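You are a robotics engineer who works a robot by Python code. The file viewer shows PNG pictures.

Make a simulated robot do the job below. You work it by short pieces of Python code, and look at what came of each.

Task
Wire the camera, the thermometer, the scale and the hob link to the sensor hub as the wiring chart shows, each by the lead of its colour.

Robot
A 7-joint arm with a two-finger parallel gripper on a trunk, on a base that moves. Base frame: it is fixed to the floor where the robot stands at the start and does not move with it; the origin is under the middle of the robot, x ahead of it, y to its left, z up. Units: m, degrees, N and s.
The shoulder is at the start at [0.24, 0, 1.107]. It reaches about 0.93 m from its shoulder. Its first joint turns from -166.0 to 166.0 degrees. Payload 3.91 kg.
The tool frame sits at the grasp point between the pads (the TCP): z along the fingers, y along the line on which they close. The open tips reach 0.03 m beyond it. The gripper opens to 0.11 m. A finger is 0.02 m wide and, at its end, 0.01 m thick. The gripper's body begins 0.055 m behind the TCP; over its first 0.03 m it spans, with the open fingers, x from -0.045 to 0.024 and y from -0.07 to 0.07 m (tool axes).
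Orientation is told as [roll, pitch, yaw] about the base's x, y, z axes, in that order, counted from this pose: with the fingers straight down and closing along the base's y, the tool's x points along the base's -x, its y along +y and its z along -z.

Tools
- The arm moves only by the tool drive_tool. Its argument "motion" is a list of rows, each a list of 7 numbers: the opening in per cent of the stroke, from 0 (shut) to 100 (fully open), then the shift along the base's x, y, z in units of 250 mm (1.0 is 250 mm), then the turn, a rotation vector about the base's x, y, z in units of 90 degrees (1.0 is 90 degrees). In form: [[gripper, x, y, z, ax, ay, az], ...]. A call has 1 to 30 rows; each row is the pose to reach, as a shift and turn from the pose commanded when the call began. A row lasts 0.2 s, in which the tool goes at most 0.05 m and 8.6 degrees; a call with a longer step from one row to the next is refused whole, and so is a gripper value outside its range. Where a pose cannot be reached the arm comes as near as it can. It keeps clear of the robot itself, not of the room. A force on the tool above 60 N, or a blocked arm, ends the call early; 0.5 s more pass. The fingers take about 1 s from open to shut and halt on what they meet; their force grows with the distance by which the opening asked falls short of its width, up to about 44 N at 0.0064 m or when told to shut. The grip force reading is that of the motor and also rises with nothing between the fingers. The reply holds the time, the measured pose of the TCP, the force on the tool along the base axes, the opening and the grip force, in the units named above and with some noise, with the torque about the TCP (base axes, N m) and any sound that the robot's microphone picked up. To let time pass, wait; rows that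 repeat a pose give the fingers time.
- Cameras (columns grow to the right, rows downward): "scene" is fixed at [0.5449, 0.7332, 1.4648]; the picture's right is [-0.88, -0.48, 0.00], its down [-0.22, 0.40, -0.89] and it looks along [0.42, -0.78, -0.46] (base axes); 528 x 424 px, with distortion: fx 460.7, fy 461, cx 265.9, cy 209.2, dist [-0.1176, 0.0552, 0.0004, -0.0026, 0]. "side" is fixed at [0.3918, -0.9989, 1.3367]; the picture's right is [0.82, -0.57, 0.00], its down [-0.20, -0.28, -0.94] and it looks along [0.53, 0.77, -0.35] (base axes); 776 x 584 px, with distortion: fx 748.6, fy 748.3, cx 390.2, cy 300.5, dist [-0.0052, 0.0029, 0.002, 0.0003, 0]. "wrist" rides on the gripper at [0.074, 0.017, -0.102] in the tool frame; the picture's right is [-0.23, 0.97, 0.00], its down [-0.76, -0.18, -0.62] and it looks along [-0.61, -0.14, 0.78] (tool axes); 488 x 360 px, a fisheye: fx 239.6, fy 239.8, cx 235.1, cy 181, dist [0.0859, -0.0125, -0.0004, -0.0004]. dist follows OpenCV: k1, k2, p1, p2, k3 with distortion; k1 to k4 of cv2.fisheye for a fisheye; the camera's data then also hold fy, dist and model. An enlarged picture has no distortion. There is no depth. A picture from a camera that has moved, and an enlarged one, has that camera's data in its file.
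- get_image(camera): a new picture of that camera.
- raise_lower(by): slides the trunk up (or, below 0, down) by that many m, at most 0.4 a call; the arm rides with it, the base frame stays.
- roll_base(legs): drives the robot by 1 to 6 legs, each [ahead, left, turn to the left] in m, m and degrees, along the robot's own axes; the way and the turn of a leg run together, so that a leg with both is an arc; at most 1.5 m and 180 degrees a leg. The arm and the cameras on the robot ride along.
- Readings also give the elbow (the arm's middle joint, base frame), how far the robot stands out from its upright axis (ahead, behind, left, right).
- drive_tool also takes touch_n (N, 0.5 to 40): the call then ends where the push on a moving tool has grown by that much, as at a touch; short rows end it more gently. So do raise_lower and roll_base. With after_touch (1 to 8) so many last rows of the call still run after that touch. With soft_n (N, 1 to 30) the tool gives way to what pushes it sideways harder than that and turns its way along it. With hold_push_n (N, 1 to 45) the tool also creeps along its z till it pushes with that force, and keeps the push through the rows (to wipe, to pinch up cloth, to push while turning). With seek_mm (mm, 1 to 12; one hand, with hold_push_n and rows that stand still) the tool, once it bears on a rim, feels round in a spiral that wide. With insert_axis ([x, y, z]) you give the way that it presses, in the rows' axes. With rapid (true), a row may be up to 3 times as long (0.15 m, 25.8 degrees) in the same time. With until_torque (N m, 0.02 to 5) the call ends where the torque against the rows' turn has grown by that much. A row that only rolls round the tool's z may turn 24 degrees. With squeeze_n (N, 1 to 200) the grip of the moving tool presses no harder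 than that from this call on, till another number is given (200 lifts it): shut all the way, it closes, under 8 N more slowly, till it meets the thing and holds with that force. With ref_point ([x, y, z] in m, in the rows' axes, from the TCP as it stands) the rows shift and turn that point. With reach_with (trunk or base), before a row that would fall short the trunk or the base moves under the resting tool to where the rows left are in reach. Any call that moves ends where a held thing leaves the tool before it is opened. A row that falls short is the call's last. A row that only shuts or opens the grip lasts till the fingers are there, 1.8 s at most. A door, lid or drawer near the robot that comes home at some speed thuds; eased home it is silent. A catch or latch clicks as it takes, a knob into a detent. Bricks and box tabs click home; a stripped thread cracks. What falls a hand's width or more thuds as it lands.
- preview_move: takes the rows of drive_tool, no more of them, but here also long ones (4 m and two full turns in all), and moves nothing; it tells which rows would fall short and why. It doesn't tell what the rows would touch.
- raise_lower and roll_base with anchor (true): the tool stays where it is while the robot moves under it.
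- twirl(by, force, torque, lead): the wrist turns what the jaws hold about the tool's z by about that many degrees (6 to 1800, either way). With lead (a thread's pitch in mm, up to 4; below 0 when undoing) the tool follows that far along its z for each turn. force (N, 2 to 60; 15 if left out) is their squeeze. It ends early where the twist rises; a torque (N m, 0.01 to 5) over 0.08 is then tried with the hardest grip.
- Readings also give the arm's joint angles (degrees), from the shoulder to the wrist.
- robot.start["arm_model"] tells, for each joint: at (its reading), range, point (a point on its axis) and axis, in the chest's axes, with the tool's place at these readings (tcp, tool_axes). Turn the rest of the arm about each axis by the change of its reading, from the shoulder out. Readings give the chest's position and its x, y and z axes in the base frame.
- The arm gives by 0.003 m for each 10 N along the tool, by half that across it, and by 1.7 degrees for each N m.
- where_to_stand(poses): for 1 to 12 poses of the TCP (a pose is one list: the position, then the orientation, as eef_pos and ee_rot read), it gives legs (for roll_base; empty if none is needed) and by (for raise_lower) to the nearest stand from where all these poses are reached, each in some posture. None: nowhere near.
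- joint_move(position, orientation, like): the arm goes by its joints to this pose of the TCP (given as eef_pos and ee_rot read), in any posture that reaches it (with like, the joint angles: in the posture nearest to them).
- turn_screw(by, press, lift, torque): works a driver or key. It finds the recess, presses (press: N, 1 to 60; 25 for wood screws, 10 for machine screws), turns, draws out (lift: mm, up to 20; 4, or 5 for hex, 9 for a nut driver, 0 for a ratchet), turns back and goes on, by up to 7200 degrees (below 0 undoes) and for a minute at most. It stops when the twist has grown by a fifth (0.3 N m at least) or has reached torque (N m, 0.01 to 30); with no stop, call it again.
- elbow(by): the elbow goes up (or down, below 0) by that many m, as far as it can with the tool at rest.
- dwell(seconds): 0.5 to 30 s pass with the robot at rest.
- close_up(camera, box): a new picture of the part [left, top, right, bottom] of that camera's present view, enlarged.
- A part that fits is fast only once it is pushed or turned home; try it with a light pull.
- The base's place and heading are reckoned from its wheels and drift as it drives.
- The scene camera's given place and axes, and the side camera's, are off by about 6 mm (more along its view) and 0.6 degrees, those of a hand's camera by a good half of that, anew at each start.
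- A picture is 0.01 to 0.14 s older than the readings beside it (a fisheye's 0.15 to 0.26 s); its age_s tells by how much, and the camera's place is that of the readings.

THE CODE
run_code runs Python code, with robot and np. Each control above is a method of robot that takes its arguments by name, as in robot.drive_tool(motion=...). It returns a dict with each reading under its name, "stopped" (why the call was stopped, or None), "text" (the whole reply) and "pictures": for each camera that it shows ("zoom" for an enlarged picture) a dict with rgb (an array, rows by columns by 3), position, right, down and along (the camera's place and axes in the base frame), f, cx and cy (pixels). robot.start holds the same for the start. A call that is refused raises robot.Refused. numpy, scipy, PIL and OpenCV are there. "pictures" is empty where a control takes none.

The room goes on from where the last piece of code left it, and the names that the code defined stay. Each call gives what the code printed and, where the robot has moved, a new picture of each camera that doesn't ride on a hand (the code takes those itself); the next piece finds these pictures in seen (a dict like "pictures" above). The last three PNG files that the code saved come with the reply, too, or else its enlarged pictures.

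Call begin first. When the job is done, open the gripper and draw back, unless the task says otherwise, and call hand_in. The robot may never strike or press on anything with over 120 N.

Request:
begin()

```text
The code runs in /workdir/runs/start0.
time: 0.0
eef_pos: [0.4186, -0.2484, 1.1804]
ee_rot: [0.0, 0.0, 0.0]
force: [-0.2, 0.9, -0.8]
moment: [-0.05, -0.02, 0.02]
width: 0.11
gripper_force: 0.1
joint angles: [-18.3, 115.2, 53.9, 121.6, 48.7, 103.4, 63.3]
elbow: [0.5521, 0.0719, 1.2792]
trunk travel left (down, up): [-0.622, 0.06]
robot x, y, heading: [0.0005, 0.0001, -0.1]
stands out: [0.628, 0.34, 0.34, 0.34]
chest position: [0.1409, 0.0001, 1.1069]
chest axes: [[1.0, 0.0, 0.0], [0.0, 1.0, 0.0], [0.0, 0.0, 1.0]]
at 0 s; pictures: scene, side
```

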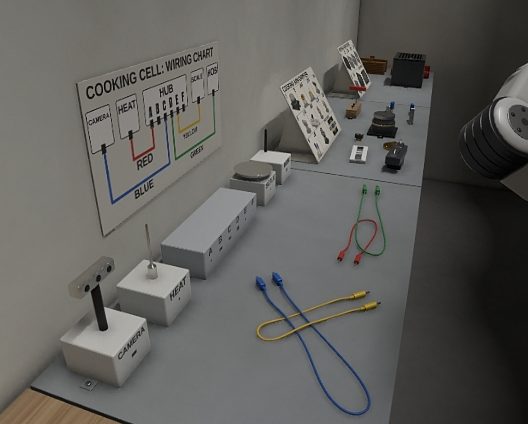

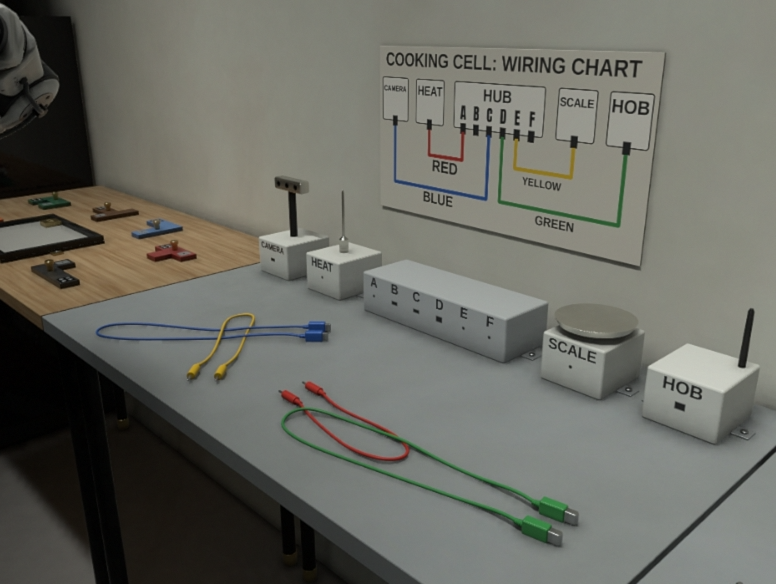

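```python
import json, cv2
from PIL import Image
print(robot.start.keys())
for k,v in robot.start.items():
    if k not in('pictures',): print(k, v)
for k,p in robot.start['pictures'].items():
    print(k,{a:b for a,b in p.items() if a!='rgb'})
a=robot.close_up(camera='side',box=[370,30,680,270])
b=robot.close_up(camera='side',box=[350,240,560,380])
c=robot.close_up(camera='side',box=[70,280,370,420])
print(a['text'])
```

```text
dict_keys(['stopped', 'text', 'time', 'eef_pos', 'ee_rot', 'force', 'moment', 'width', 'gripper_force', 'joint angles', 'elbow', 'trunk travel left (down, up)', 'robot x, y, heading', 'stands out', 'chest position', 'chest axes', 'pictures', 'arm_model'])
stopped None
text time: 0.0
eef_pos: [0.4186, -0.2484, 1.1804]
ee_rot: [0.0, 0.0, 0.0]
force: [-0.2, 0.9, -0.8]
moment: [-0.05, -0.02, 0.02]
width: 0.11
gripper_force: 0.1
joint angles: [-18.3, 115.2, 53.9, 121.6, 48.7, 103.4, 63.3]
elbow: [0.5521, 0.0719, 1.2792]
trunk travel left (down, up): [-0.622, 0.06]
robot x, y, heading: [0.0005, 0.0001, -0.1]
stands out: [0.628, 0.34, 0.34, 0.34]
chest position: [0.1409, 0.0001, 1.1069]
chest axes: [[1.0, 0.0, 0.0], [0.0, 1.0, 0.0], [0.0, 0.0, 1.0]]
time 0.0
eef_pos [0.4186, -0.2484, 1.1804]
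ee_rot [0.0, 0.0, 0.0]
force [-0.2, 0.9, -0.8]
moment [-0.05, -0.02, 0.02]
width 0.11
gripper_force 0.1
joint angles [-18.3, 115.2, 53.9, 121.6, 48.7, 103.4, 63.3]
elbow [0.5521, 0.0719, 1.2792]
trunk travel left (down, up) [-0.622, 0.06]
robot x, y, heading [0.0005, 0.0001, -0.1]
stands out [0.628, 0.34, 0.34, 0.34]
chest position [0.1409, 0.0001, 1.1069]
chest axes [[1.0, 0.0, 0.0], [0.0, 1.0, 0.0], [0.0, 0.0, 1.0]]
arm_model {'at': [-18.26, 115.18, 53.88, 121.57, 48.71, 103.39, 63.32], 'range': [[-164.0, 164.0], [-66.0, 124.0], [-147.0, 147.0], [2.0, 147.0], [-164.0, 164.0], [-115.0, 115.0], [-172.0, 172.0]], 'point': [[0.1, 0.0, 0.1], [0.1, 0.0, 0.0], [0.1928, 0.0306, 0.0459], [0.4099, 0.0723, 0.172], [0.3857, -0.0349, 0.2213], [0.2787, -0.2477, 0.2781], [0.2786, -0.2477, 0.2081]], 'axis': [[0.0, 0.0, -1.0], [0.3134, -0.9496, 0.0], [0.8594, 0.2836, 0.4254], [0.5111, -0.4521, -0.7311], [-0.4371, -0.869, 0.2318], [0.8933, -0.4494, -0.0002], [-0.0002, 0.0, -1.0]], 'slides': [False, False, False, False, False, False, False], 'tcp': [0.2786, -0.2477, 0.0731], 'tool_axes': [[-1.0, 0.0005, 0.0002], [0.0005, 1.0, 0.0], [-0.0002, 0.0, -1.0]]}
scene {'position': array([0.5449, 0.7332, 1.4648]), 'right': array([-0.8795, -0.4758,  0.    ]), 'down': array([-0.218 ,  0.403 , -0.8889]), 'along': array([ 0.4229, -0.7818, -0.4581]), 'f': 460.7, 'cx': 265.9, 'cy': 209.2, 'fy': 461.0, 'dist': array([-0.1176,  0.0552,  0.0004, -0.0026,  0.    ]), 'model': 'radial', 'age_s': 0.127}
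wrist {'position': array([ 0.3454, -0.2292,  1.2837]), 'right': array([ 2.272e-01,  9.738e-01, -2.000e-04]), 'down': array([ 0.7617, -0.1777,  0.6232]), 'along': array([ 0.6068, -0.1417, -0.7821]), 'f': 239.6, 'cx': 235.1, 'cy': 181.0, 'fy': 239.8, 'dist': array([ 0.0859, -0.0125, -0.0004, -0.0004]), 'model': 'fisheye', 'age_s': 0.191}
side {'position': array([ 0.3918, -0.9989,  1.3367]), 'right': array([ 0.8247, -0.5655,  0.    ]), 'down': array([-0.1954, -0.2849, -0.9384]), 'along': array([ 0.5307,  0.774 , -0.3455]), 'f': 748.6, 'cx': 390.2, 'cy': 300.5, 'fy': 748.3, 'dist': array([-0.0052,  0.0029,  0.002 ,  0.0003,  0.    ]), 'model': 'radial', 'age_s': 0.089}
2.42 times; it has an f, cx and cy of its own
at 0 s; pictures: 002_zoom.png, 003_zoom.png, 004_zoom.png
```

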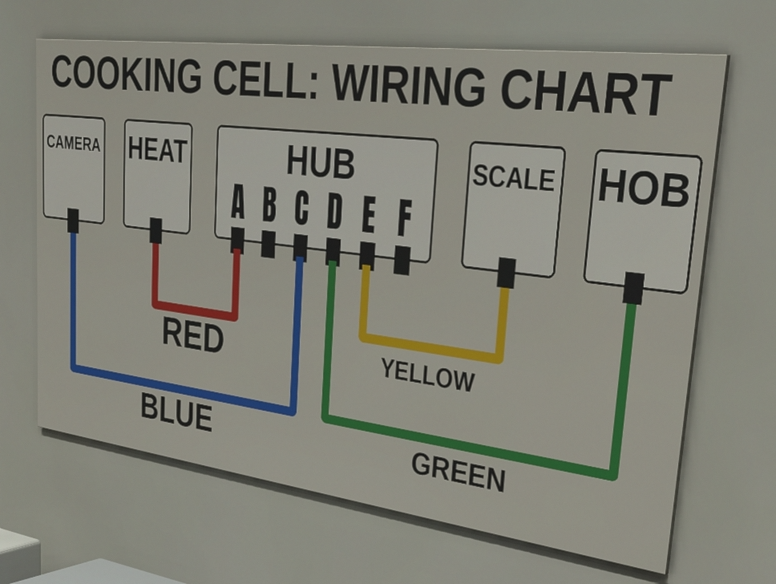

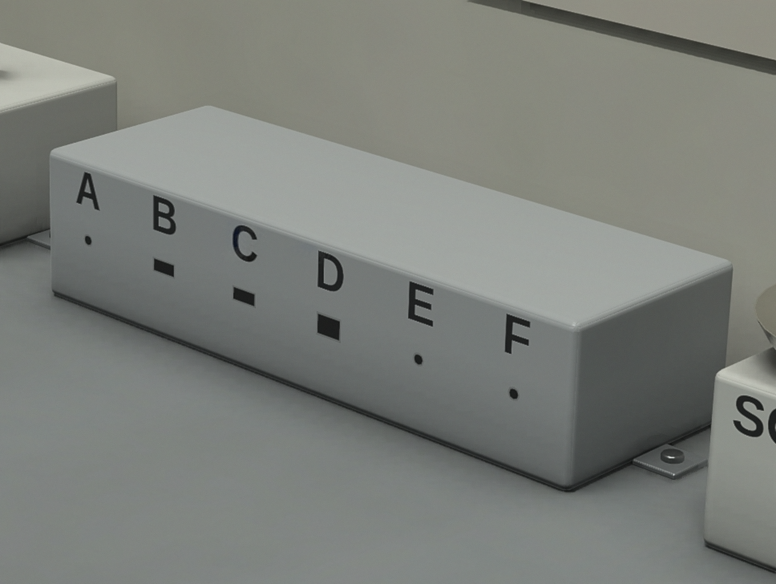

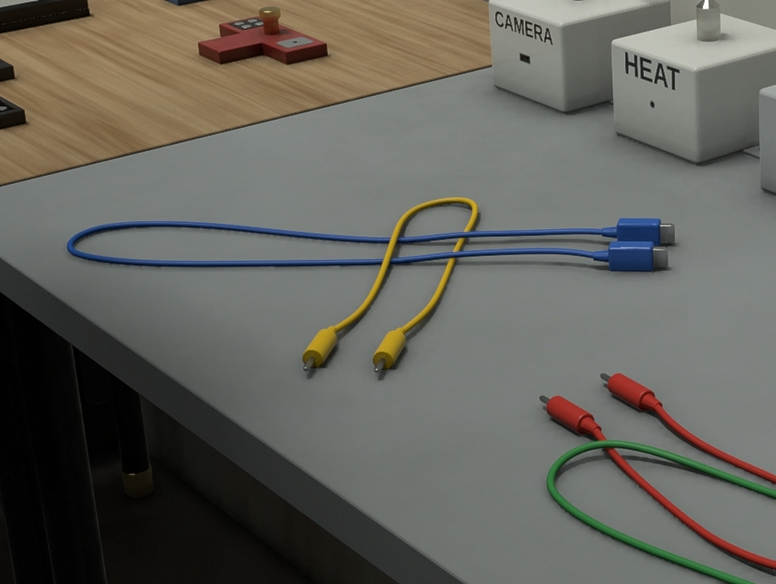

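```python
a=robot.close_up(camera='side',box=[490,475,610,565])
b=robot.close_up(camera='side',box=[180,300,340,420])
c=robot.close_up(camera='side',box=[265,365,435,490])
```

```text
at 0 s; pictures: 005_zoom.png, 006_zoom.png, 007_zoom.png
```

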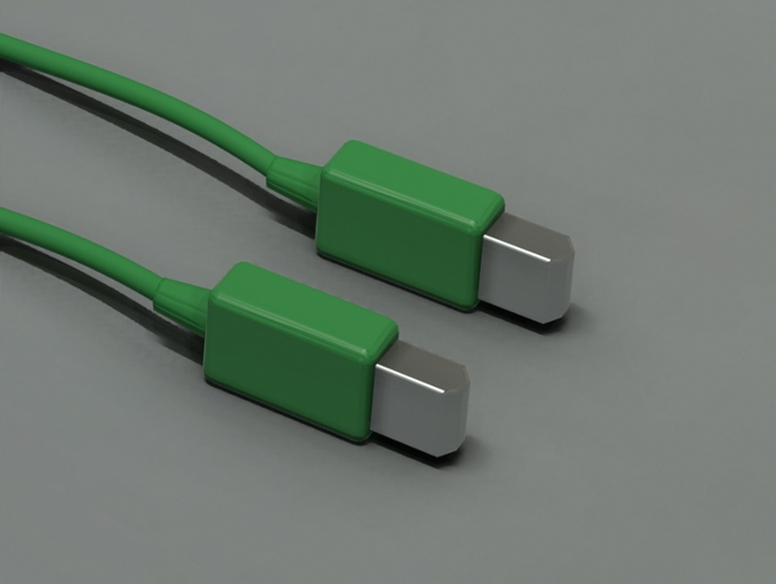

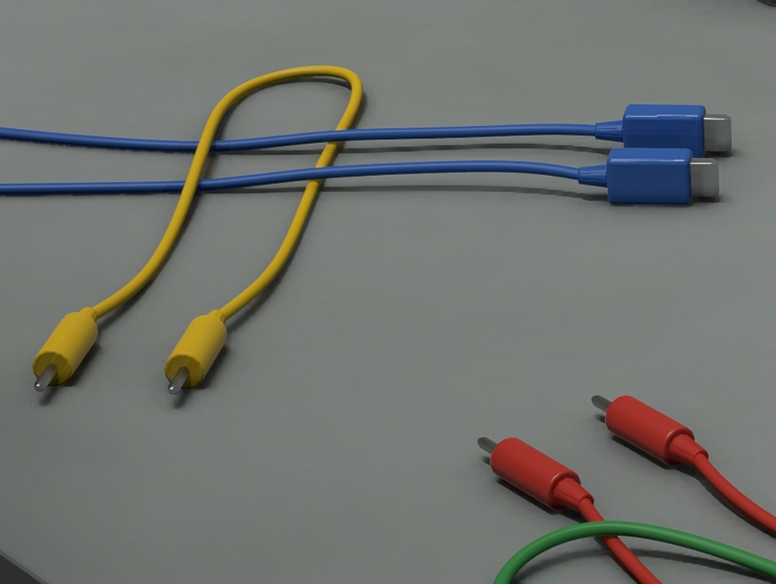

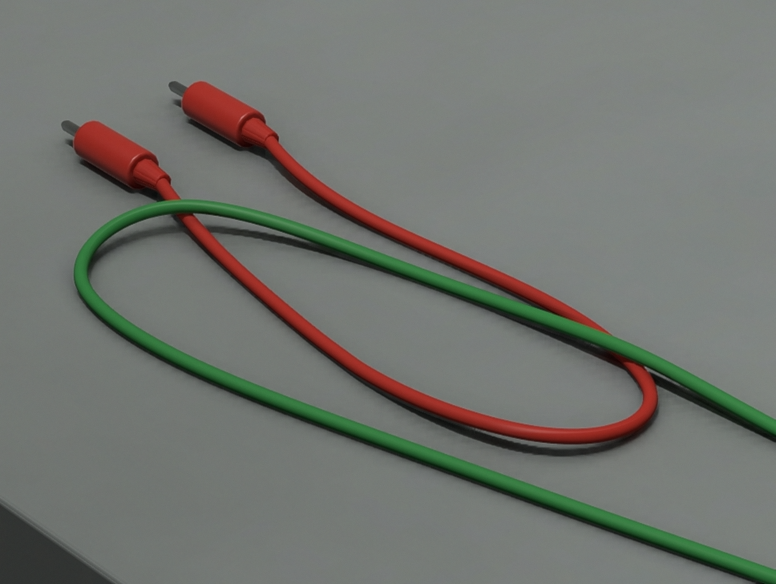

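```python
a=robot.close_up(camera='scene',box=[230,255,410,420])
b=robot.close_up(camera='scene',box=[310,175,420,270])
c=robot.close_up(camera='scene',box=[40,140,320,400])
```

```text
at 0 s; pictures: 008_zoom.png, 009_zoom.png, 010_zoom.png
```

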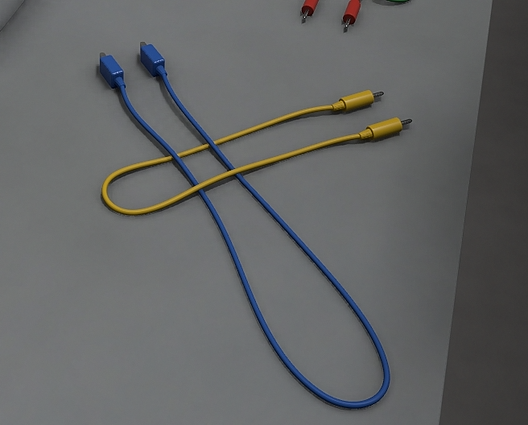

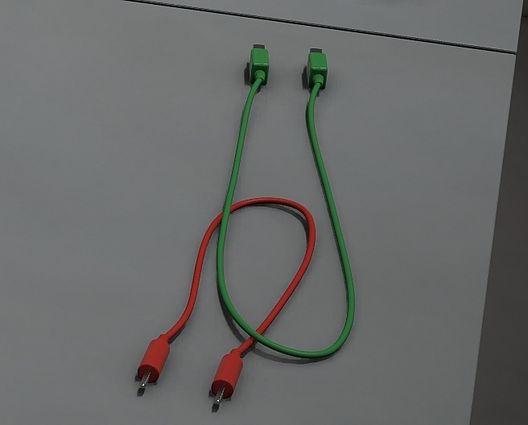

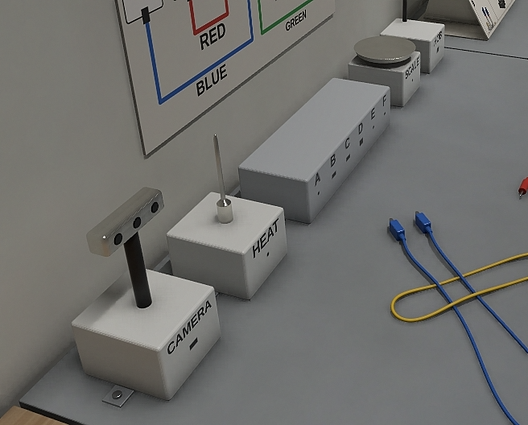

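```python
from scipy.spatial.transform import Rotation as Rot
np.set_printoptions(precision=4,suppress=True,linewidth=160)
def camR(p):
    M=np.array([p['right'],p['down'],p['along']],float)
    U,S,Vt=np.linalg.svd(M); return U@Vt
def ray(p,uv):
    fx=p['f']; fy=p.get('fy',fx)
    K=np.array([[fx,0,p['cx']],[0,fy,p['cy']],[0,0,1.]])
    pt=np.array([[uv]],float)
    m=p.get('model')
    if m=='fisheye':
        n=cv2.fisheye.undistortPoints(pt,K,np.array(p['dist'],float))[0,0]
    elif m=='radial':
        n=cv2.undistortPointsIter(pt,K,np.array(p['dist'],float),None,None,(3,100,1e-9))[0,0]
    else:
        n=np.array([(uv[0]-p['cx'])/fx,(uv[1]-p['cy'])/fy])
    d=camR(p).T@np.array([n[0],n[1],1.]); return np.array(p['position'],float),d/np.linalg.norm(d)
def proj(p,X):
    X=np.atleast_2d(np.array(X,float))
    c=(X-np.array(p['position']))@camR(p).T
    fx=p['f']; fy=p.get('fy',fx)
    K=np.array([[fx,0,p['cx']],[0,fy,p['cy']],[0,0,1.]])
    m=p.get('model')
    if m=='fisheye':
        uv=cv2.fisheye.projectPoints(c[None],np.zeros(3),np.zeros(3),K,np.array(p['dist'],float))[0][0]
    elif m=='radial':
        uv=cv2.projectPoints(c,np.zeros(3),np.zeros(3),K,np.array(p['dist'],float))[0][:,0]
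    else:
        uv=np.c_[fx*c[:,0]/c[:,2]+p['cx'],fy*c[:,1]/c[:,2]+p['cy']]
    return uv.squeeze()
def tri(obs):
    A=np.zeros((3,3));b=np.zeros(3);rs=[]
    for p,uv in obs:
        o,d=ray(p,uv);P=np.eye(3)-np.outer(d,d);A+=P;b+=P@o;rs.append((o,P))
    X=np.linalg.solve(A,b)
    return X,np.array([np.linalg.norm(P@(X-o)) for o,P in rs])
def onz(p,uv,z):
    o,d=ray(p,uv);return o+d*(z-o[2])/d[2]
def onx(p,uv,x):
    o,d=ray(p,uv);return o+d*(x-o[0])/d[0]
SC=robot.start['pictures']['scene'];SD=robot.start['pictures']['side']
print({k:v for k,v in a['pictures']['zoom'].items() if k!='rgb'})
zs_leads=a['pictures']['zoom']; zs_gr=b['pictures']['zoom']; zs_dev=c['pictures']['zoom']
zd_hub=robot.close_up(camera='side',box=[350,240,560,380])['pictures']['zoom']
zd_by=robot.close_up(camera='side',box=[180,300,340,420])['pictures']['zoom']
zd_g=robot.close_up(camera='side',box=[490,475,610,565])['pictures']['zoom']
for n,u1,u2 in [('A',(319,193),(88,240)),('B',(334,175),(164,268)),('C',(348,158),(244,297)),('D',(361,142),(329,326)),('E',(373,128),(418,359)),('F',(384,114),(514,394))]:
    print(n,*tri([(zs_dev,u1),(zd_hub,u2)]))
print('cam',*tri([(zs_dev,(193,344)),(SD,(273,260))]))
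print('heat',*tri([(zs_dev,(268,255)),(SD,(322,277))]))
print('scale',*tri([(zs_dev,(411,78)),(SD,(570,367))]))
print('hob',*tri([(zs_dev,(439,48)),(SD,(680,406))]))
print('y1 tip',*tri([(zs_leads,(411,121)),(zd_by,(39,387))]))
print('y2 tip',*tri([(zs_leads,(383,94)),(zd_by,(172,390))]))
print('b1 tip',*tri([(zs_leads,(101,55)),(zd_by,(731,133))]))
print('b2 tip',*tri([(zs_leads,(142,44)),(zd_by,(719,177))]))
print('g1 tip',*tri([(zs_gr,(259,47)),(zd_g,(562,280))]))
print('g2 tip',*tri([(zs_gr,(316,51)),(zd_g,(456,410))]))
print('r1 tip',*tri([(zs_gr,(141,390)),(zd_by,(593,400))]))
print('r2 tip',*tri([(zs_gr,(215,407)),(zd_by,(480,441))]))
print('hub top corner F',*tri([(zs_dev,(390,88)),(zd_hub,(577,326))]))
print('hub top corner A',*tri([(zs_dev,(309,181)),(zd_hub,(52,153))]))
print('hub bot corner A',*tri([(zs_dev,(310,223)),(zd_hub,(54,295))]))
print('hub top back A',*tri([(zs_dev,(239,167)),(zd_hub,(208,106))]))
print('antenna',*tri([(SC,(266,129)),(SD,(751,309))]))
print('probe',*tri([(SC,(146,224)),(SD,(343,191))]))
```

```text
{'position': array([0.5449, 0.7332, 1.4648]), 'right': array([-0.8795, -0.4758,  0.    ]), 'down': array([-0.218 ,  0.403 , -0.8889]), 'along': array([ 0.4229, -0.7818, -0.4581]), 'f': 1136.7, 'cx': 124.3, 'cy': -113.1, 'age_s': 0.127}
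A [1.0634 0.0321 0.8916] [0.0009 0.0009]
B [ 1.0717 -0.0188  0.8912] [0.0012 0.0012]
C [ 1.0798 -0.0699  0.8913] [0.0012 0.0012]
D [ 1.0878 -0.1211  0.892 ] [0.0015 0.0015]
E [ 1.0958 -0.1717  0.8915] [0.0018 0.0018]
F [ 1.1042 -0.2231  0.8917] [0.0015 0.0015]
cam [1.0177 0.3342 0.8895] [0.0002 0.0002]
heat [1.0413 0.1765 0.8909] [0.0011 0.0011]
scale [ 1.1267 -0.3663  0.8948] [0.0008 0.0008]
hob [ 1.147  -0.5253  0.8965] [0.0015 0.0015]
y1 tip [ 0.6955 -0.0405  0.8604] [0.0033 0.0033]
y2 tip [ 0.7268 -0.065   0.8605] [0.0035 0.0035]
b1 tip [0.9616 0.0076 0.8648] [0.0006 0.0006]
b2 tip [ 0.9376 -0.025   0.8651] [0.0011 0.0011]
g1 tip [ 0.9025 -0.5833  0.8683] [0.0029 0.0029]
g2 tip [ 0.865  -0.5963  0.8683] [0.0033 0.0033]
r1 tip [ 0.8266 -0.1405  0.8601] [0.003 0.003]
r2 tip [ 0.7875 -0.1448  0.8596] [0.0034 0.0034]
hub top corner F [ 1.1088 -0.252   0.9291] [0.0026 0.0026]
hub top corner A [1.0599 0.0581 0.928 ] [0.0015 0.0015]
hub bot corner A [1.0618 0.0591 0.8564] [0.0001 0.0001]
hub top back A [1.1653 0.077  0.929 ] [0.0006 0.0006]
antenna [ 1.236  -0.5446  1.0115] [0.0009 0.0009]
probe [1.0964 0.183  1.0485] [0.0006 0.0006]
at 0 s; pictures: 011_zoom.png, 012_zoom.png, 013_zoom.png
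```

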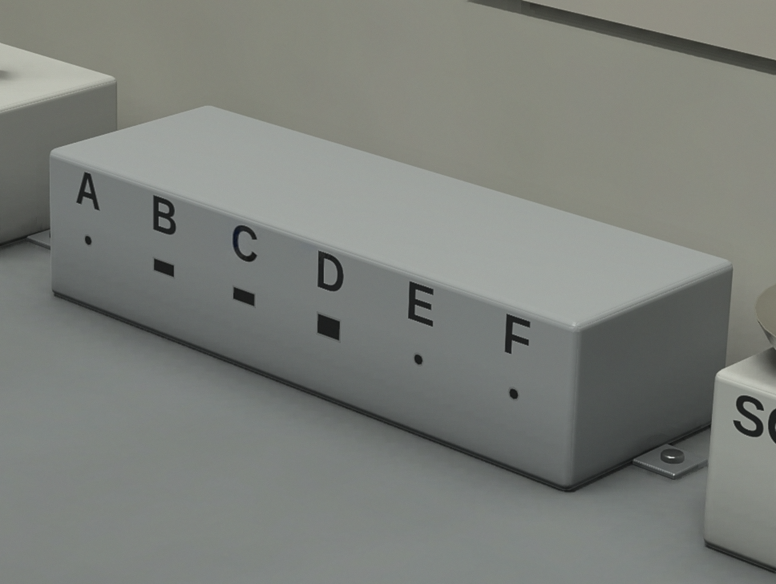

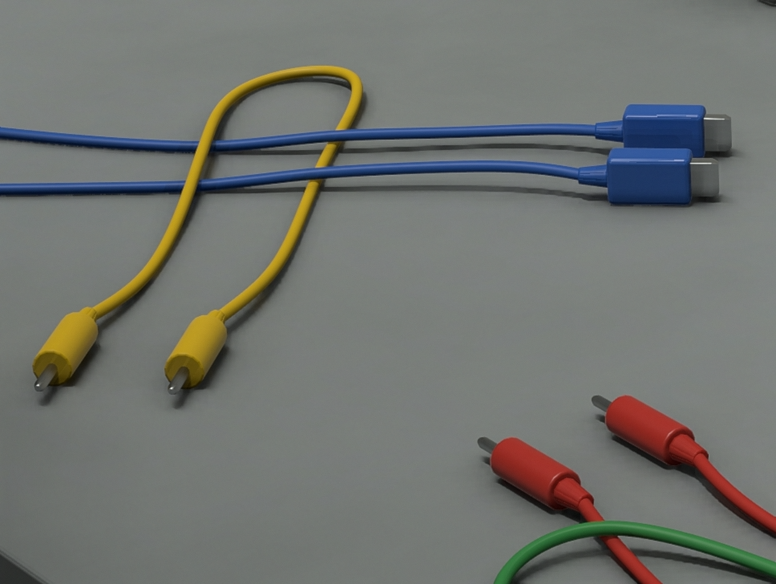

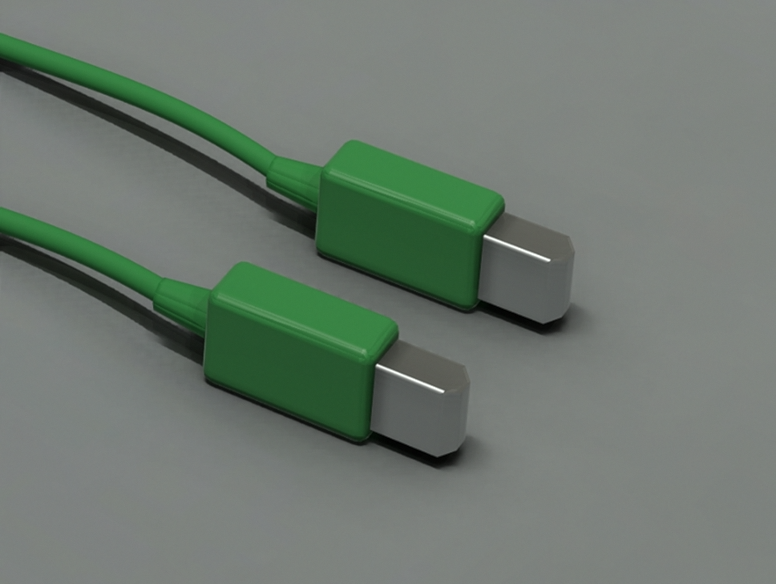

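```python
def save(p,name,scale=1):
    im=Image.fromarray(np.asarray(p['rgb'] if isinstance(p,dict) else p).astype(np.uint8))
    if scale!=1: im=im.resize((int(im.width*scale),int(im.height*scale)),Image.LANCZOS)
    im.save(name)
w=robot.get_image(camera='wrist')['pictures']['wrist']; save(w,'w.png',2)
z1=robot.close_up(camera='side',box=[380,285,460,345])['pictures']['zoom']; save(z1,'z1.png')
z2=robot.close_up(camera='side',box=[640,370,720,430])['pictures']['zoom']; save(z2,'z2.png')
for uv in [(44,316),(200,440),(392,583)]: print('front edge',onz(SD,uv,0.854))
for uv in [(30,388),(130,423)]: print('left edge',onz(SC,uv,0.854))
for uv in [(776,440),(640,583)]: print('right edge',onz(SD,uv,0.854))
print('wall',onz(SC,(30,385),0.854),onz(SD,(776,408),0.854))
```

```text
front edge [0.5835 0.3651 0.854 ]
front edge [ 0.656  -0.1967  0.854 ]
front edge [ 0.7087 -0.5397  0.854 ]
left edge [1.1451 0.4589 0.854 ]
left edge [0.9499 0.4255 0.854 ]
right edge [ 1.2454 -0.6001  0.854 ]
right edge [ 0.8973 -0.6688  0.854 ]
wall [1.1507 0.4547 0.854 ] [ 1.3252 -0.5546  0.854 ]
at 0 s; pictures: w.png, z1.png, z2.png
```

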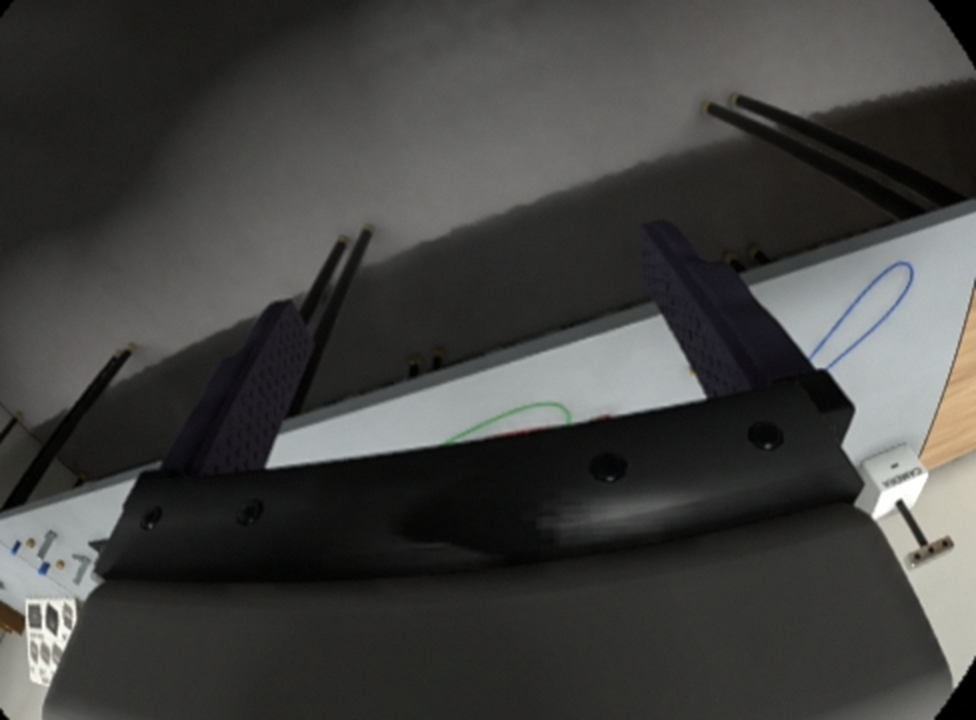

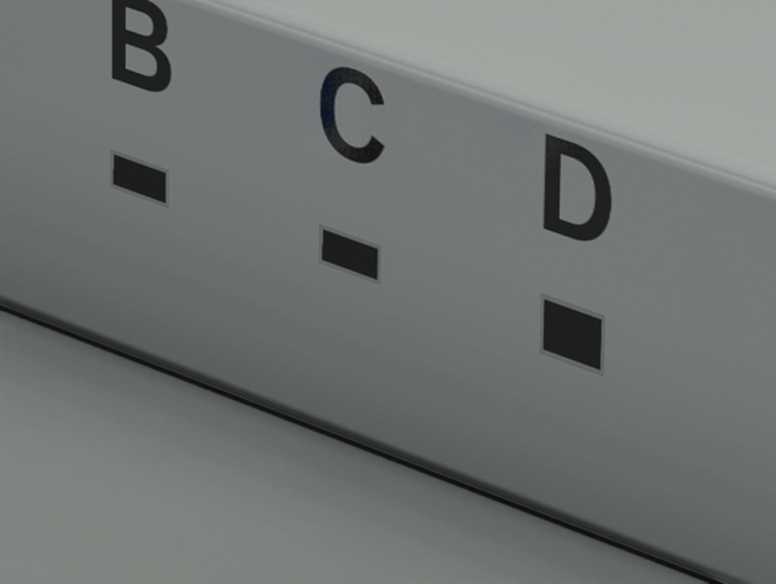

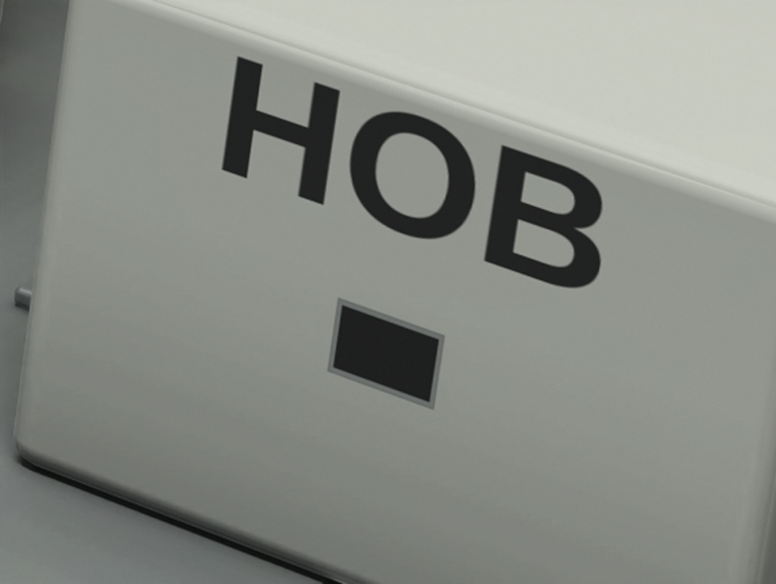

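```python
import time
R0=np.diag([-1.,1,-1])
def RR(r,p,y): return Rot.from_euler('xyz',[r,p,y],degrees=True).as_matrix()@R0
def eul(R): return Rot.from_matrix(R@R0.T).as_euler('xyz',degrees=True)
class S: pass
st=S(); st.last=robot.start; st.g=100
def upd(r):
    st.last=r; return r
def pose(r=None):
    r=r or st.last
    return np.array(r['eef_pos'],float),RR(*r['ee_rot'])
def show(r=None):
    r=r or st.last
    print('t',r['time'],'pos',r['eef_pos'],'rot',r['ee_rot'],'F',r['force'],'M',r['moment'],'w',r['width'],'gf',r['gripper_force'],'\n   q',r['joint angles'],'elb',r['elbow'],'stop',r['stopped'])
    for l in r['text'].split('\n'):
        if not any(l.startswith(k) for k in ['time','eef_pos','ee_rot','force:','moment','width','gripper_force','joint angles','elbow','trunk travel','robot x','stands out','chest']): print('   >>',l)
r=upd(robot.roll_base(legs=[[0,0,9],[0.19,-0.42,0]])); print(r['text'])
w=robot.get_image(camera='wrist')['pictures']['wrist']; save(w,'w.png',2)
```

```text
time: 4.7
eef_pos: [0.7117, -0.5679, 1.1821]
ee_rot: [0.0, 0.0, 9.4]
force: [-0.5, -0.1, 0.0]
moment: [0.01, 0.0, 0.02]
width: 0.11
gripper_force: 0.1
joint angles: [-18.3, 115.2, 53.9, 121.6, 48.7, 103.4, 63.3]
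elbow: [0.7937, -0.2281, 1.2776]
trunk travel left (down, up): [-0.622, 0.06]
robot x, y, heading: [0.2586, -0.3923, 9.7]
stands out: [0.628, 0.34, 0.34, 0.34]
chest position: [0.397, -0.3688, 1.1073]
chest axes: [[0.9863, 0.1647, 0.0], [-0.1647, 0.9863, 0.0003], [0.0, -0.0003, 1.0]]
at 5 s; pictures: scene, side, w.png
```

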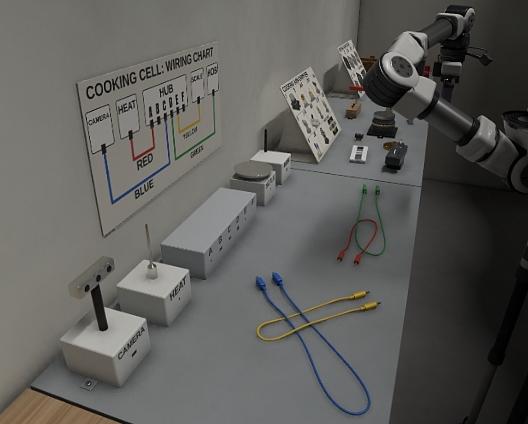

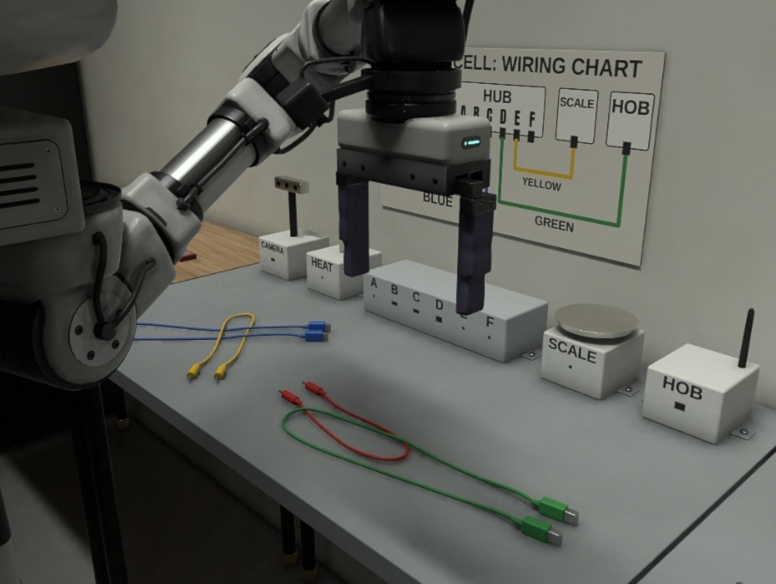

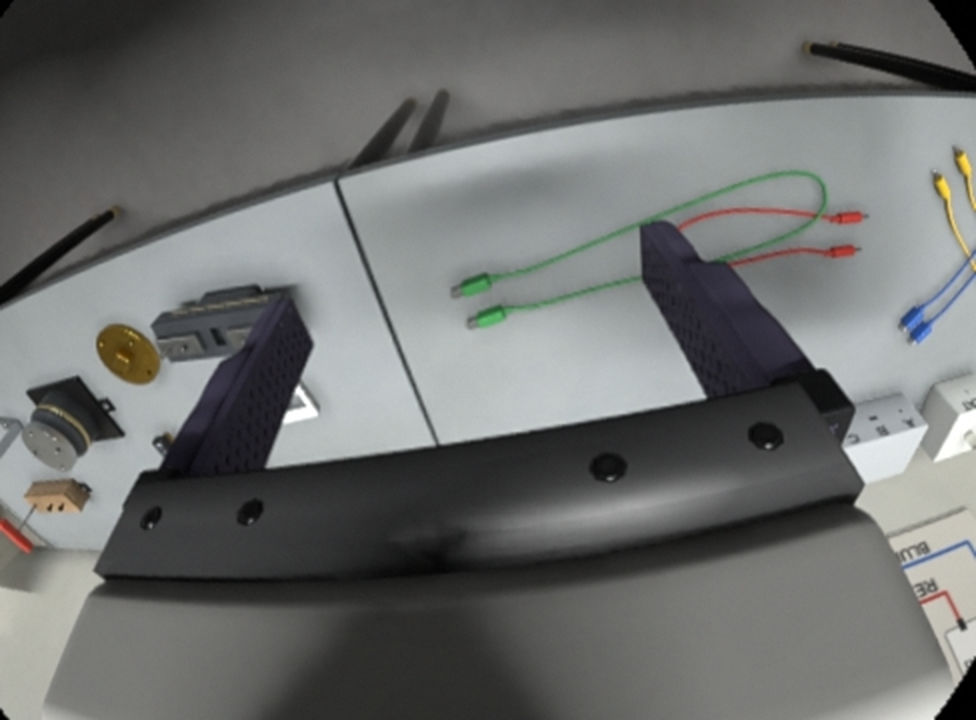

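```python
st.cp,st.cR=pose()
def rows_to(way,g=None,v=0.035,wdeg=7.0,hold=0,p0=None,Rs=None):
    # way: list of (pos,R[,g]); rows relative to the commanded pose
    p0=st.cp if p0 is None else p0; Rs=st.cR if Rs is None else Rs
    out=[];pa,Ra=p0,Rs; gg=st.g if g is None else g
    for wp in way:
        pb=np.array(wp[0],float);Rb=wp[1] if wp[1] is not None else Ra
        if len(wp)>2: gg=wp[2]
        rv=Rot.from_matrix(Rb@Ra.T).as_rotvec()
        n=max(1,int(np.ceil(max(np.linalg.norm(pb-pa)/v,np.degrees(np.linalg.norm(rv))/wdeg)-1e-9)))
        for i in range(1,n+1):
            out.append((pa+(pb-pa)*i/n,Rot.from_rotvec(rv*i/n).as_matrix()@Ra,gg))
        pa,Ra=pb,Rb
    out+= [out[-1]]*hold
    return out
def mk(seq,p0,Rs):
    return [[float(g)]+[float(x) for x in (p-p0)/0.25]+[float(x) for x in Rot.from_matrix(R@Rs.T).as_rotvec()/(np.pi/2)] for p,R,g in seq]
def path(way,g=None,v=0.035,wdeg=7.0,hold=0,quiet=False,**kw):
    seq=rows_to(way,g,v,wdeg,hold)
    while seq:
        ch,seq=seq[:30],seq[30:]
        r=upd(robot.drive_tool(motion=mk(ch,st.cp,st.cR),**kw))
        st.g=ch[-1][2]
        p,R=pose(r)
        if r['stopped'] or np.linalg.norm(p-ch[-1][0])>0.006 or 'hold_push_n' in kw:
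            st.cp,st.cR=p,R
            if not quiet: print('!! ended off the aim by',p-ch[-1][0])
            break
        st.cp,st.cR=ch[-1][0],ch[-1][1]
    if not quiet: show(r)
    return r
def goto(p,R=None,**kw): return path([(p,R)],**kw)
def grip(wd,n=1,**kw): return path([(st.cp,st.cR)],g=wd/0.11*100,hold=n-1,**kw)
def preview(way):
    seq=[(np.array(w[0],float),w[1],st.g) for w in way]
    print(robot.preview_move(motion=mk(seq,st.cp,st.cR))['text'])
def wr(box=None):
    if box is None:
        r=robot.get_image(camera='wrist'); p=r['pictures']['wrist']
    else:
        r=robot.close_up(camera='wrist',box=[int(b) for b in box]); p=r['pictures']['zoom']
    p['tp'],p['tR']=pose(); return p
def zoom(cam,X,half=45):
    if cam=='wrist':
        base=wr(); W,H=488,360
    else:
        base={'scene':SC,'side':SD}[cam]; H,W=base['rgb'].shape[:2]
    uv=proj(base,X); hy=half*H/W
    cx=min(max(uv[0],half),W-half); cy=min(max(uv[1],hy),H-hy)
    box=[int(round(x)) for x in (cx-half,cy-hy,cx+half,cy+hy)]
    p=robot.close_up(camera=cam,box=box)['pictures']['zoom']; p['tp'],p['tR']=pose(); return p
p,R=pose()
for sy in(1,-1):
    print([proj(w,p+R@np.array([sx*0.01,sy*yy,0.03])).round(1)*2 for sx in(1,-1) for yy in (0.055,0.065)])
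preview([([0.86,-0.55,1.0],RR(0,0,9)),([0.86,-0.55,0.95],RR(0,0,-70))])
```

```text
[array([632.8, 226.6]), array([664.6, 221.2]), array([635.6, 283.8]), array([665.2, 278.6])]
[array([291. , 298.4]), array([265.2, 305. ]), array([315., 346.]), array([290.2, 351.2])]
every row is in reach
at 5 s; pictures: scene, side
```

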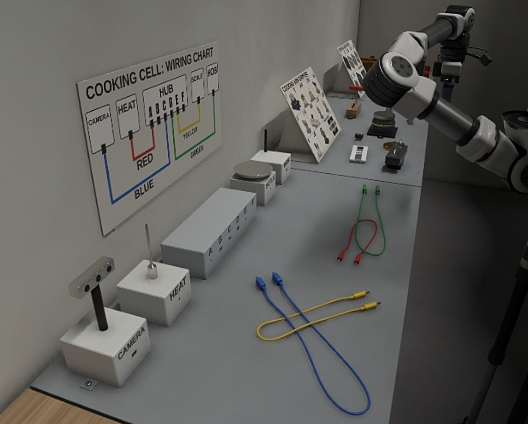

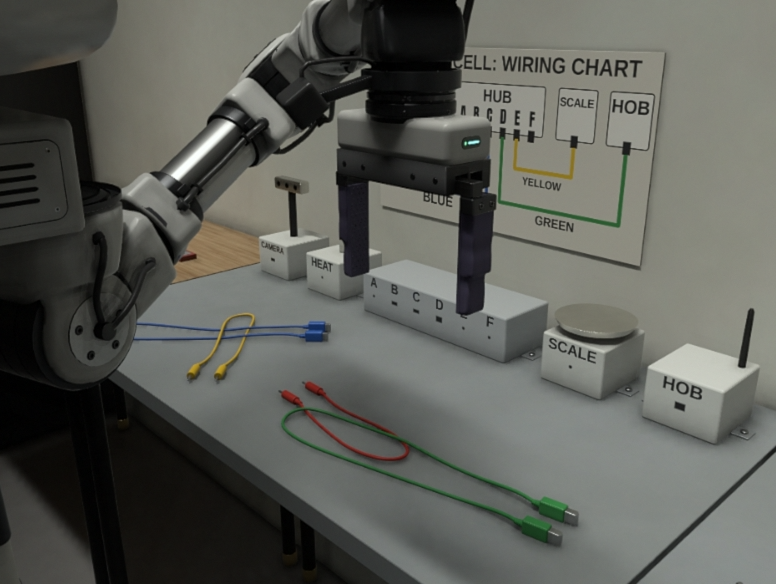

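```python
G=np.array([0.878,-0.575,0.864])
goto([0.84,-0.57,0.95],RR(0,0,15),hold=2)
wA=wr(); zA=zoom('wrist',G,60); save(zA,'zA.png',2)
preview([([0.885,-0.61,0.95],RR(0,0,100))])
```

```text
t 7.0 pos [0.8427, -0.5674, 0.9477] rot [0.3, 0.2, 15.1] F [0.1, 0.1, -1.1] M [0.02, 0.02, -0.03] w 0.11 gf 0.0 
   q [-20.0, 97.4, 86.9, 121.8, 81.9, 88.9, 72.4] elb [0.825, -0.2078, 1.1558] stop None
   >> mean force: [0.69, -0.08, -0.15]
   >> joints allow a turn about the tool's z of: [100.0, -250.0]
every row is in reach
at 7 s; pictures: scene, side, zA.png
```

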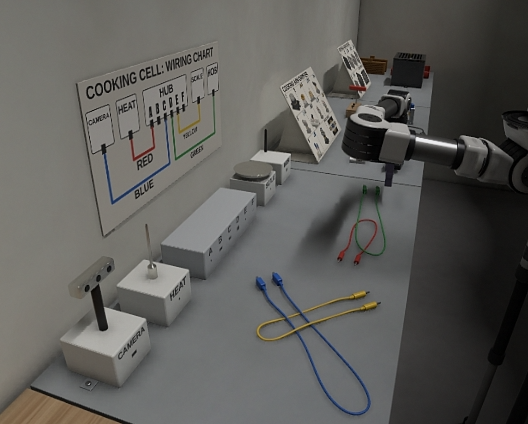

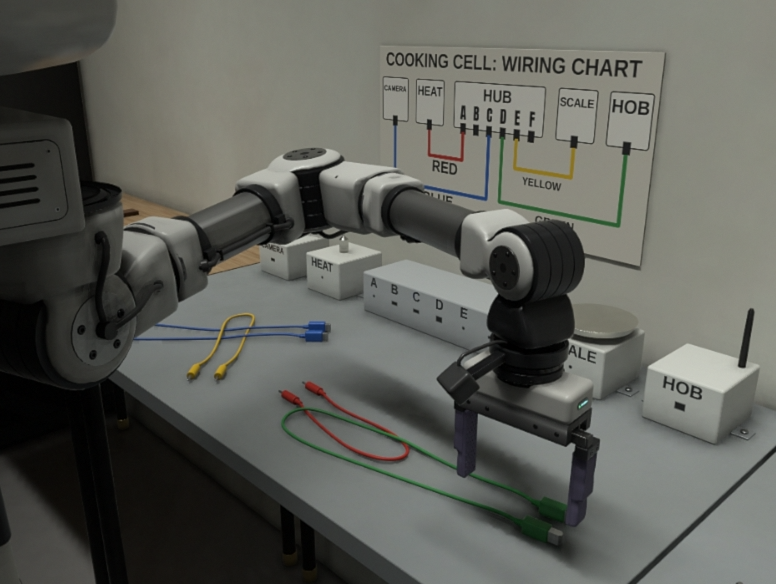

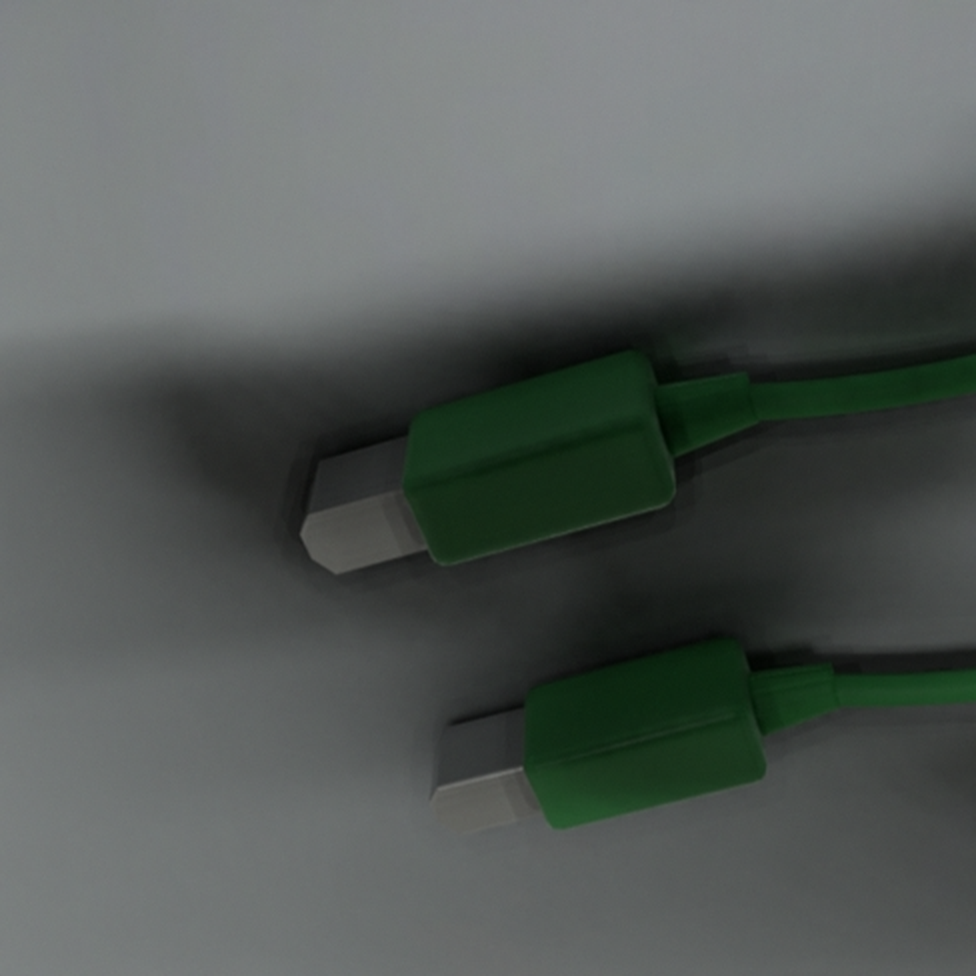

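```python
print({k:v for k,v in zA.items() if k!='rgb'})
def sync(n=3,verbose=False):
    P=[];E=[]
    for i in range(n):
        r=upd(robot.dwell(seconds=0.5)); P.append(r['eef_pos']);E.append(RR(*r['ee_rot']))
    if verbose: print(np.array(P),np.array([eul(e) for e in E]))
    st.cp=np.mean(P,0); st.cR=Rot.from_matrix(np.array(E)).mean().as_matrix()
sync(5,True)
r=upd(robot.elbow(by=0.15)); show()
sync(3,True)
goto([0.885,-0.635,0.95],RR(0,0,105),hold=2)
wB=wr(); zB=zoom('wrist',G,60); save(zB,'zB.png',2)
```

```text
{'position': array([ 0.7678, -0.569 ,  1.0495]), 'right': array([-0.0339,  0.9994,  0.0019]), 'down': array([0.7842, 0.0255, 0.62  ]), 'along': array([ 0.6196,  0.0226, -0.7846]), 'f': 933.4, 'cx': 290.5, 'cy': 375.1, 'age_s': 0.2, 'tp': array([ 0.8427, -0.5674,  0.9477]), 'tR': array([[-0.9655, -0.2605, -0.0047],
       [-0.2605,  0.9655,  0.0041],
       [ 0.0035,  0.0052, -1.    ]])}
[[ 0.8425 -0.5674  0.9477]
 [ 0.8425 -0.5674  0.9478]
 [ 0.8425 -0.5674  0.9478]
 [ 0.8425 -0.5674  0.9478]
 [ 0.8425 -0.5674  0.9478]] [[ 0.3  0.2 15.2]
 [ 0.3  0.2 15.2]
 [ 0.3  0.2 15.2]
 [ 0.3  0.2 15.2]
 [ 0.3  0.2 15.2]]
t 10.8 pos [0.8423, -0.5677, 0.9479] rot [0.3, 0.2, 15.1] F [0.7, 0.3, 0.2] M [0.0, -0.06, 0.02] w 0.11 gf 0.0 
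   q [-18.0, 122.2, 101.7, 121.8, 66.3, 64.9, 79.3] elb [0.7856, -0.239, 1.2948] stop None
[[ 0.8425 -0.5674  0.9478]
 [ 0.8425 -0.5674  0.9478]
 [ 0.8425 -0.5674  0.9478]] [[ 0.3  0.2 15.2]
 [ 0.3  0.2 15.2]
 [ 0.3  0.2 15.2]]
t 15.4 pos [0.8834, -0.6369, 0.9512] rot [-0.2, -0.3, 104.8] F [1.0, 0.4, -0.8] M [0.0, 0.01, 0.0] w 0.11 gf 0.0 
   q [-7.4, 109.5, 97.5, 107.2, 73.2, 77.9, -11.9] elb [0.8323, -0.2865, 1.2243] stop None
   >> mean force: [-0.03, -0.37, -0.43]
   >> joints allow a turn about the tool's z of: [180.0, -160.0]
at 15 s; pictures: scene, side, zB.png
```

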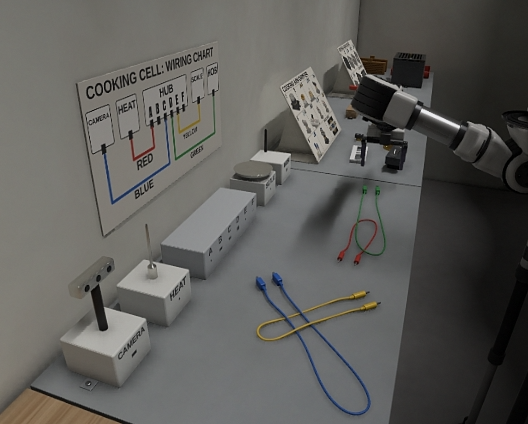

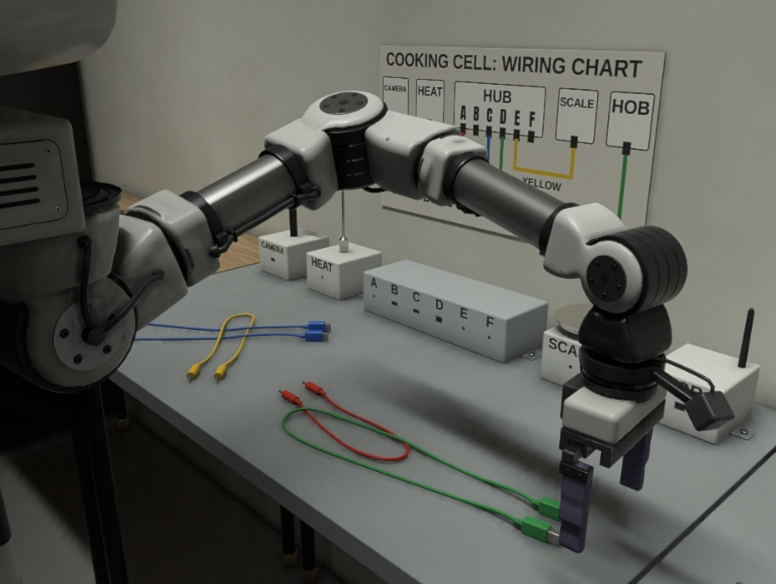

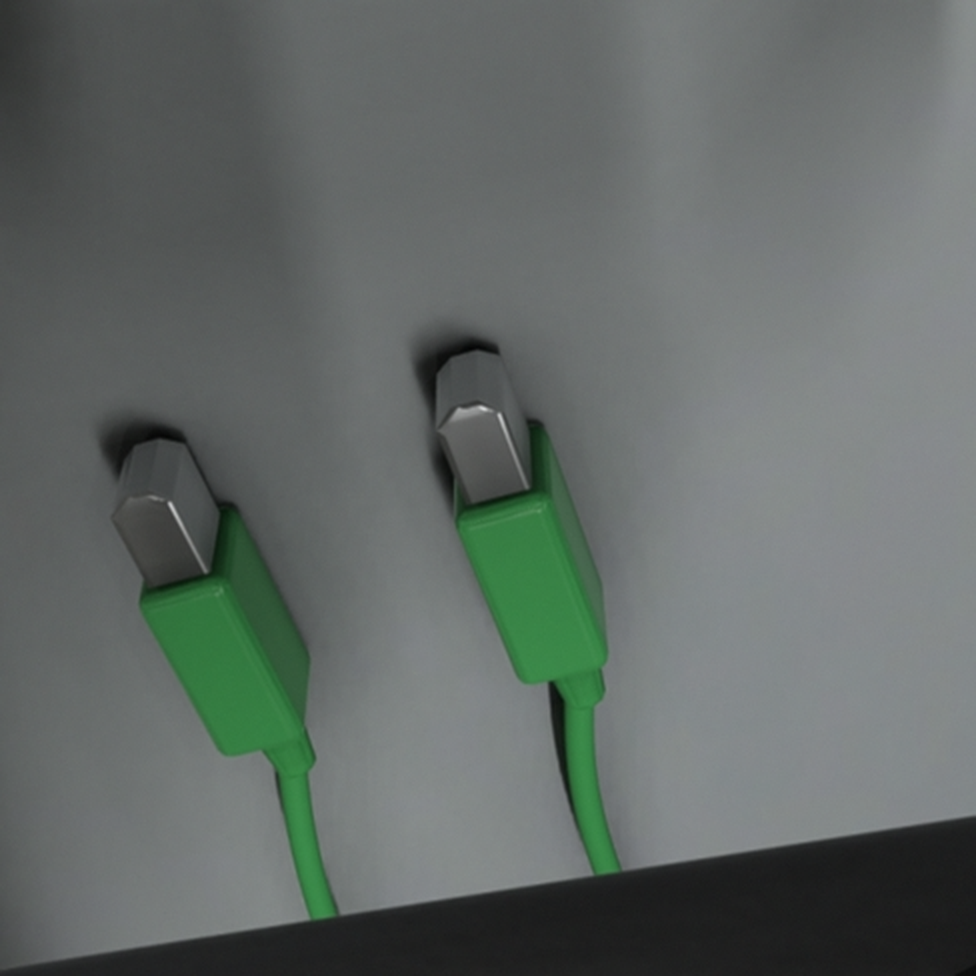

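```python
def settle(p,R,tol=0.0004,n=3,**kw):
    # closed loop on the measured pose
    for i in range(n):
        pm,Rm=pose()
        e=np.array(p)-pm; er=Rot.from_matrix(R@Rm.T)
        if np.linalg.norm(e)<tol and er.magnitude()<np.radians(0.2): break
        path([(st.cp+e,er.as_matrix()@st.cR)],hold=2,quiet=True,**kw)
    pm,Rm=pose(); return pm-np.array(p)
def go(p,R,**kw):
    r=path([(p,R)],hold=2,quiet=True,**kw)
    if r['stopped']: show(); return r
    e=settle(p,R); print('at',pose()[0],st.last['ee_rot'],'err',e); return st.last
go([0.92,-0.50,0.96],RR(0,0,-70))
show()
cal=[]
for wd in (0.03,0.012,0.06):
    grip(wd,n=6,quiet=True); sync(1)
    p,R=pose()
    z=zoom('wrist',p+R@np.array([0,0,0.02]),45 if wd<0.05 else 70); z['w']=st.last['width']; cal.append(z); print(z['w'])
    im=cv2.resize(z['rgb'],None,fx=2,fy=2,interpolation=cv2.INTER_CUBIC)
    im=(255*(im/255.)**0.6).astype(np.uint8)
    for sy in(1,-1):
        for sx in (1,-1):
            for yy in (0,0.01):
                u=(proj(z,p+R@np.array([sx*0.01,sy*(z['w']/2+yy),0.03]))+0.5)*2-0.5
                cv2.circle(im,tuple(int(round(x)) for x in u),2,(255,0,0),-1)
    save(im,f'cal{len(cal)}.png')
```

```text
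at [ 0.9181 -0.4983  0.9603] [-0.2, -0.1, -69.1] err [-0.0019  0.0017  0.0003]
t 23.3 pos [0.9181, -0.4983, 0.9603] rot [-0.2, -0.1, -69.1] F [0.5, -0.1, -0.1] M [-0.02, 0.03, 0.0] w 0.11 gf 0.0 
   q [-25.0, 78.3, 71.6, 113.8, 93.7, 111.2, 172.3] elb [0.8069, -0.179, 1.0365] stop None
   >> out of reach, approached as far as the arm can: row 1 (row 1: joint 7 at its end (1 is at the shoulder); short by 0.004 m and 2.0 degrees)
   >> joints allow a turn about the tool's z of: [0.0, -340.0]
0.0303
0.0119
0.0596
at 31 s; pictures: scene, side, cal1.png, cal2.png, cal3.png
```

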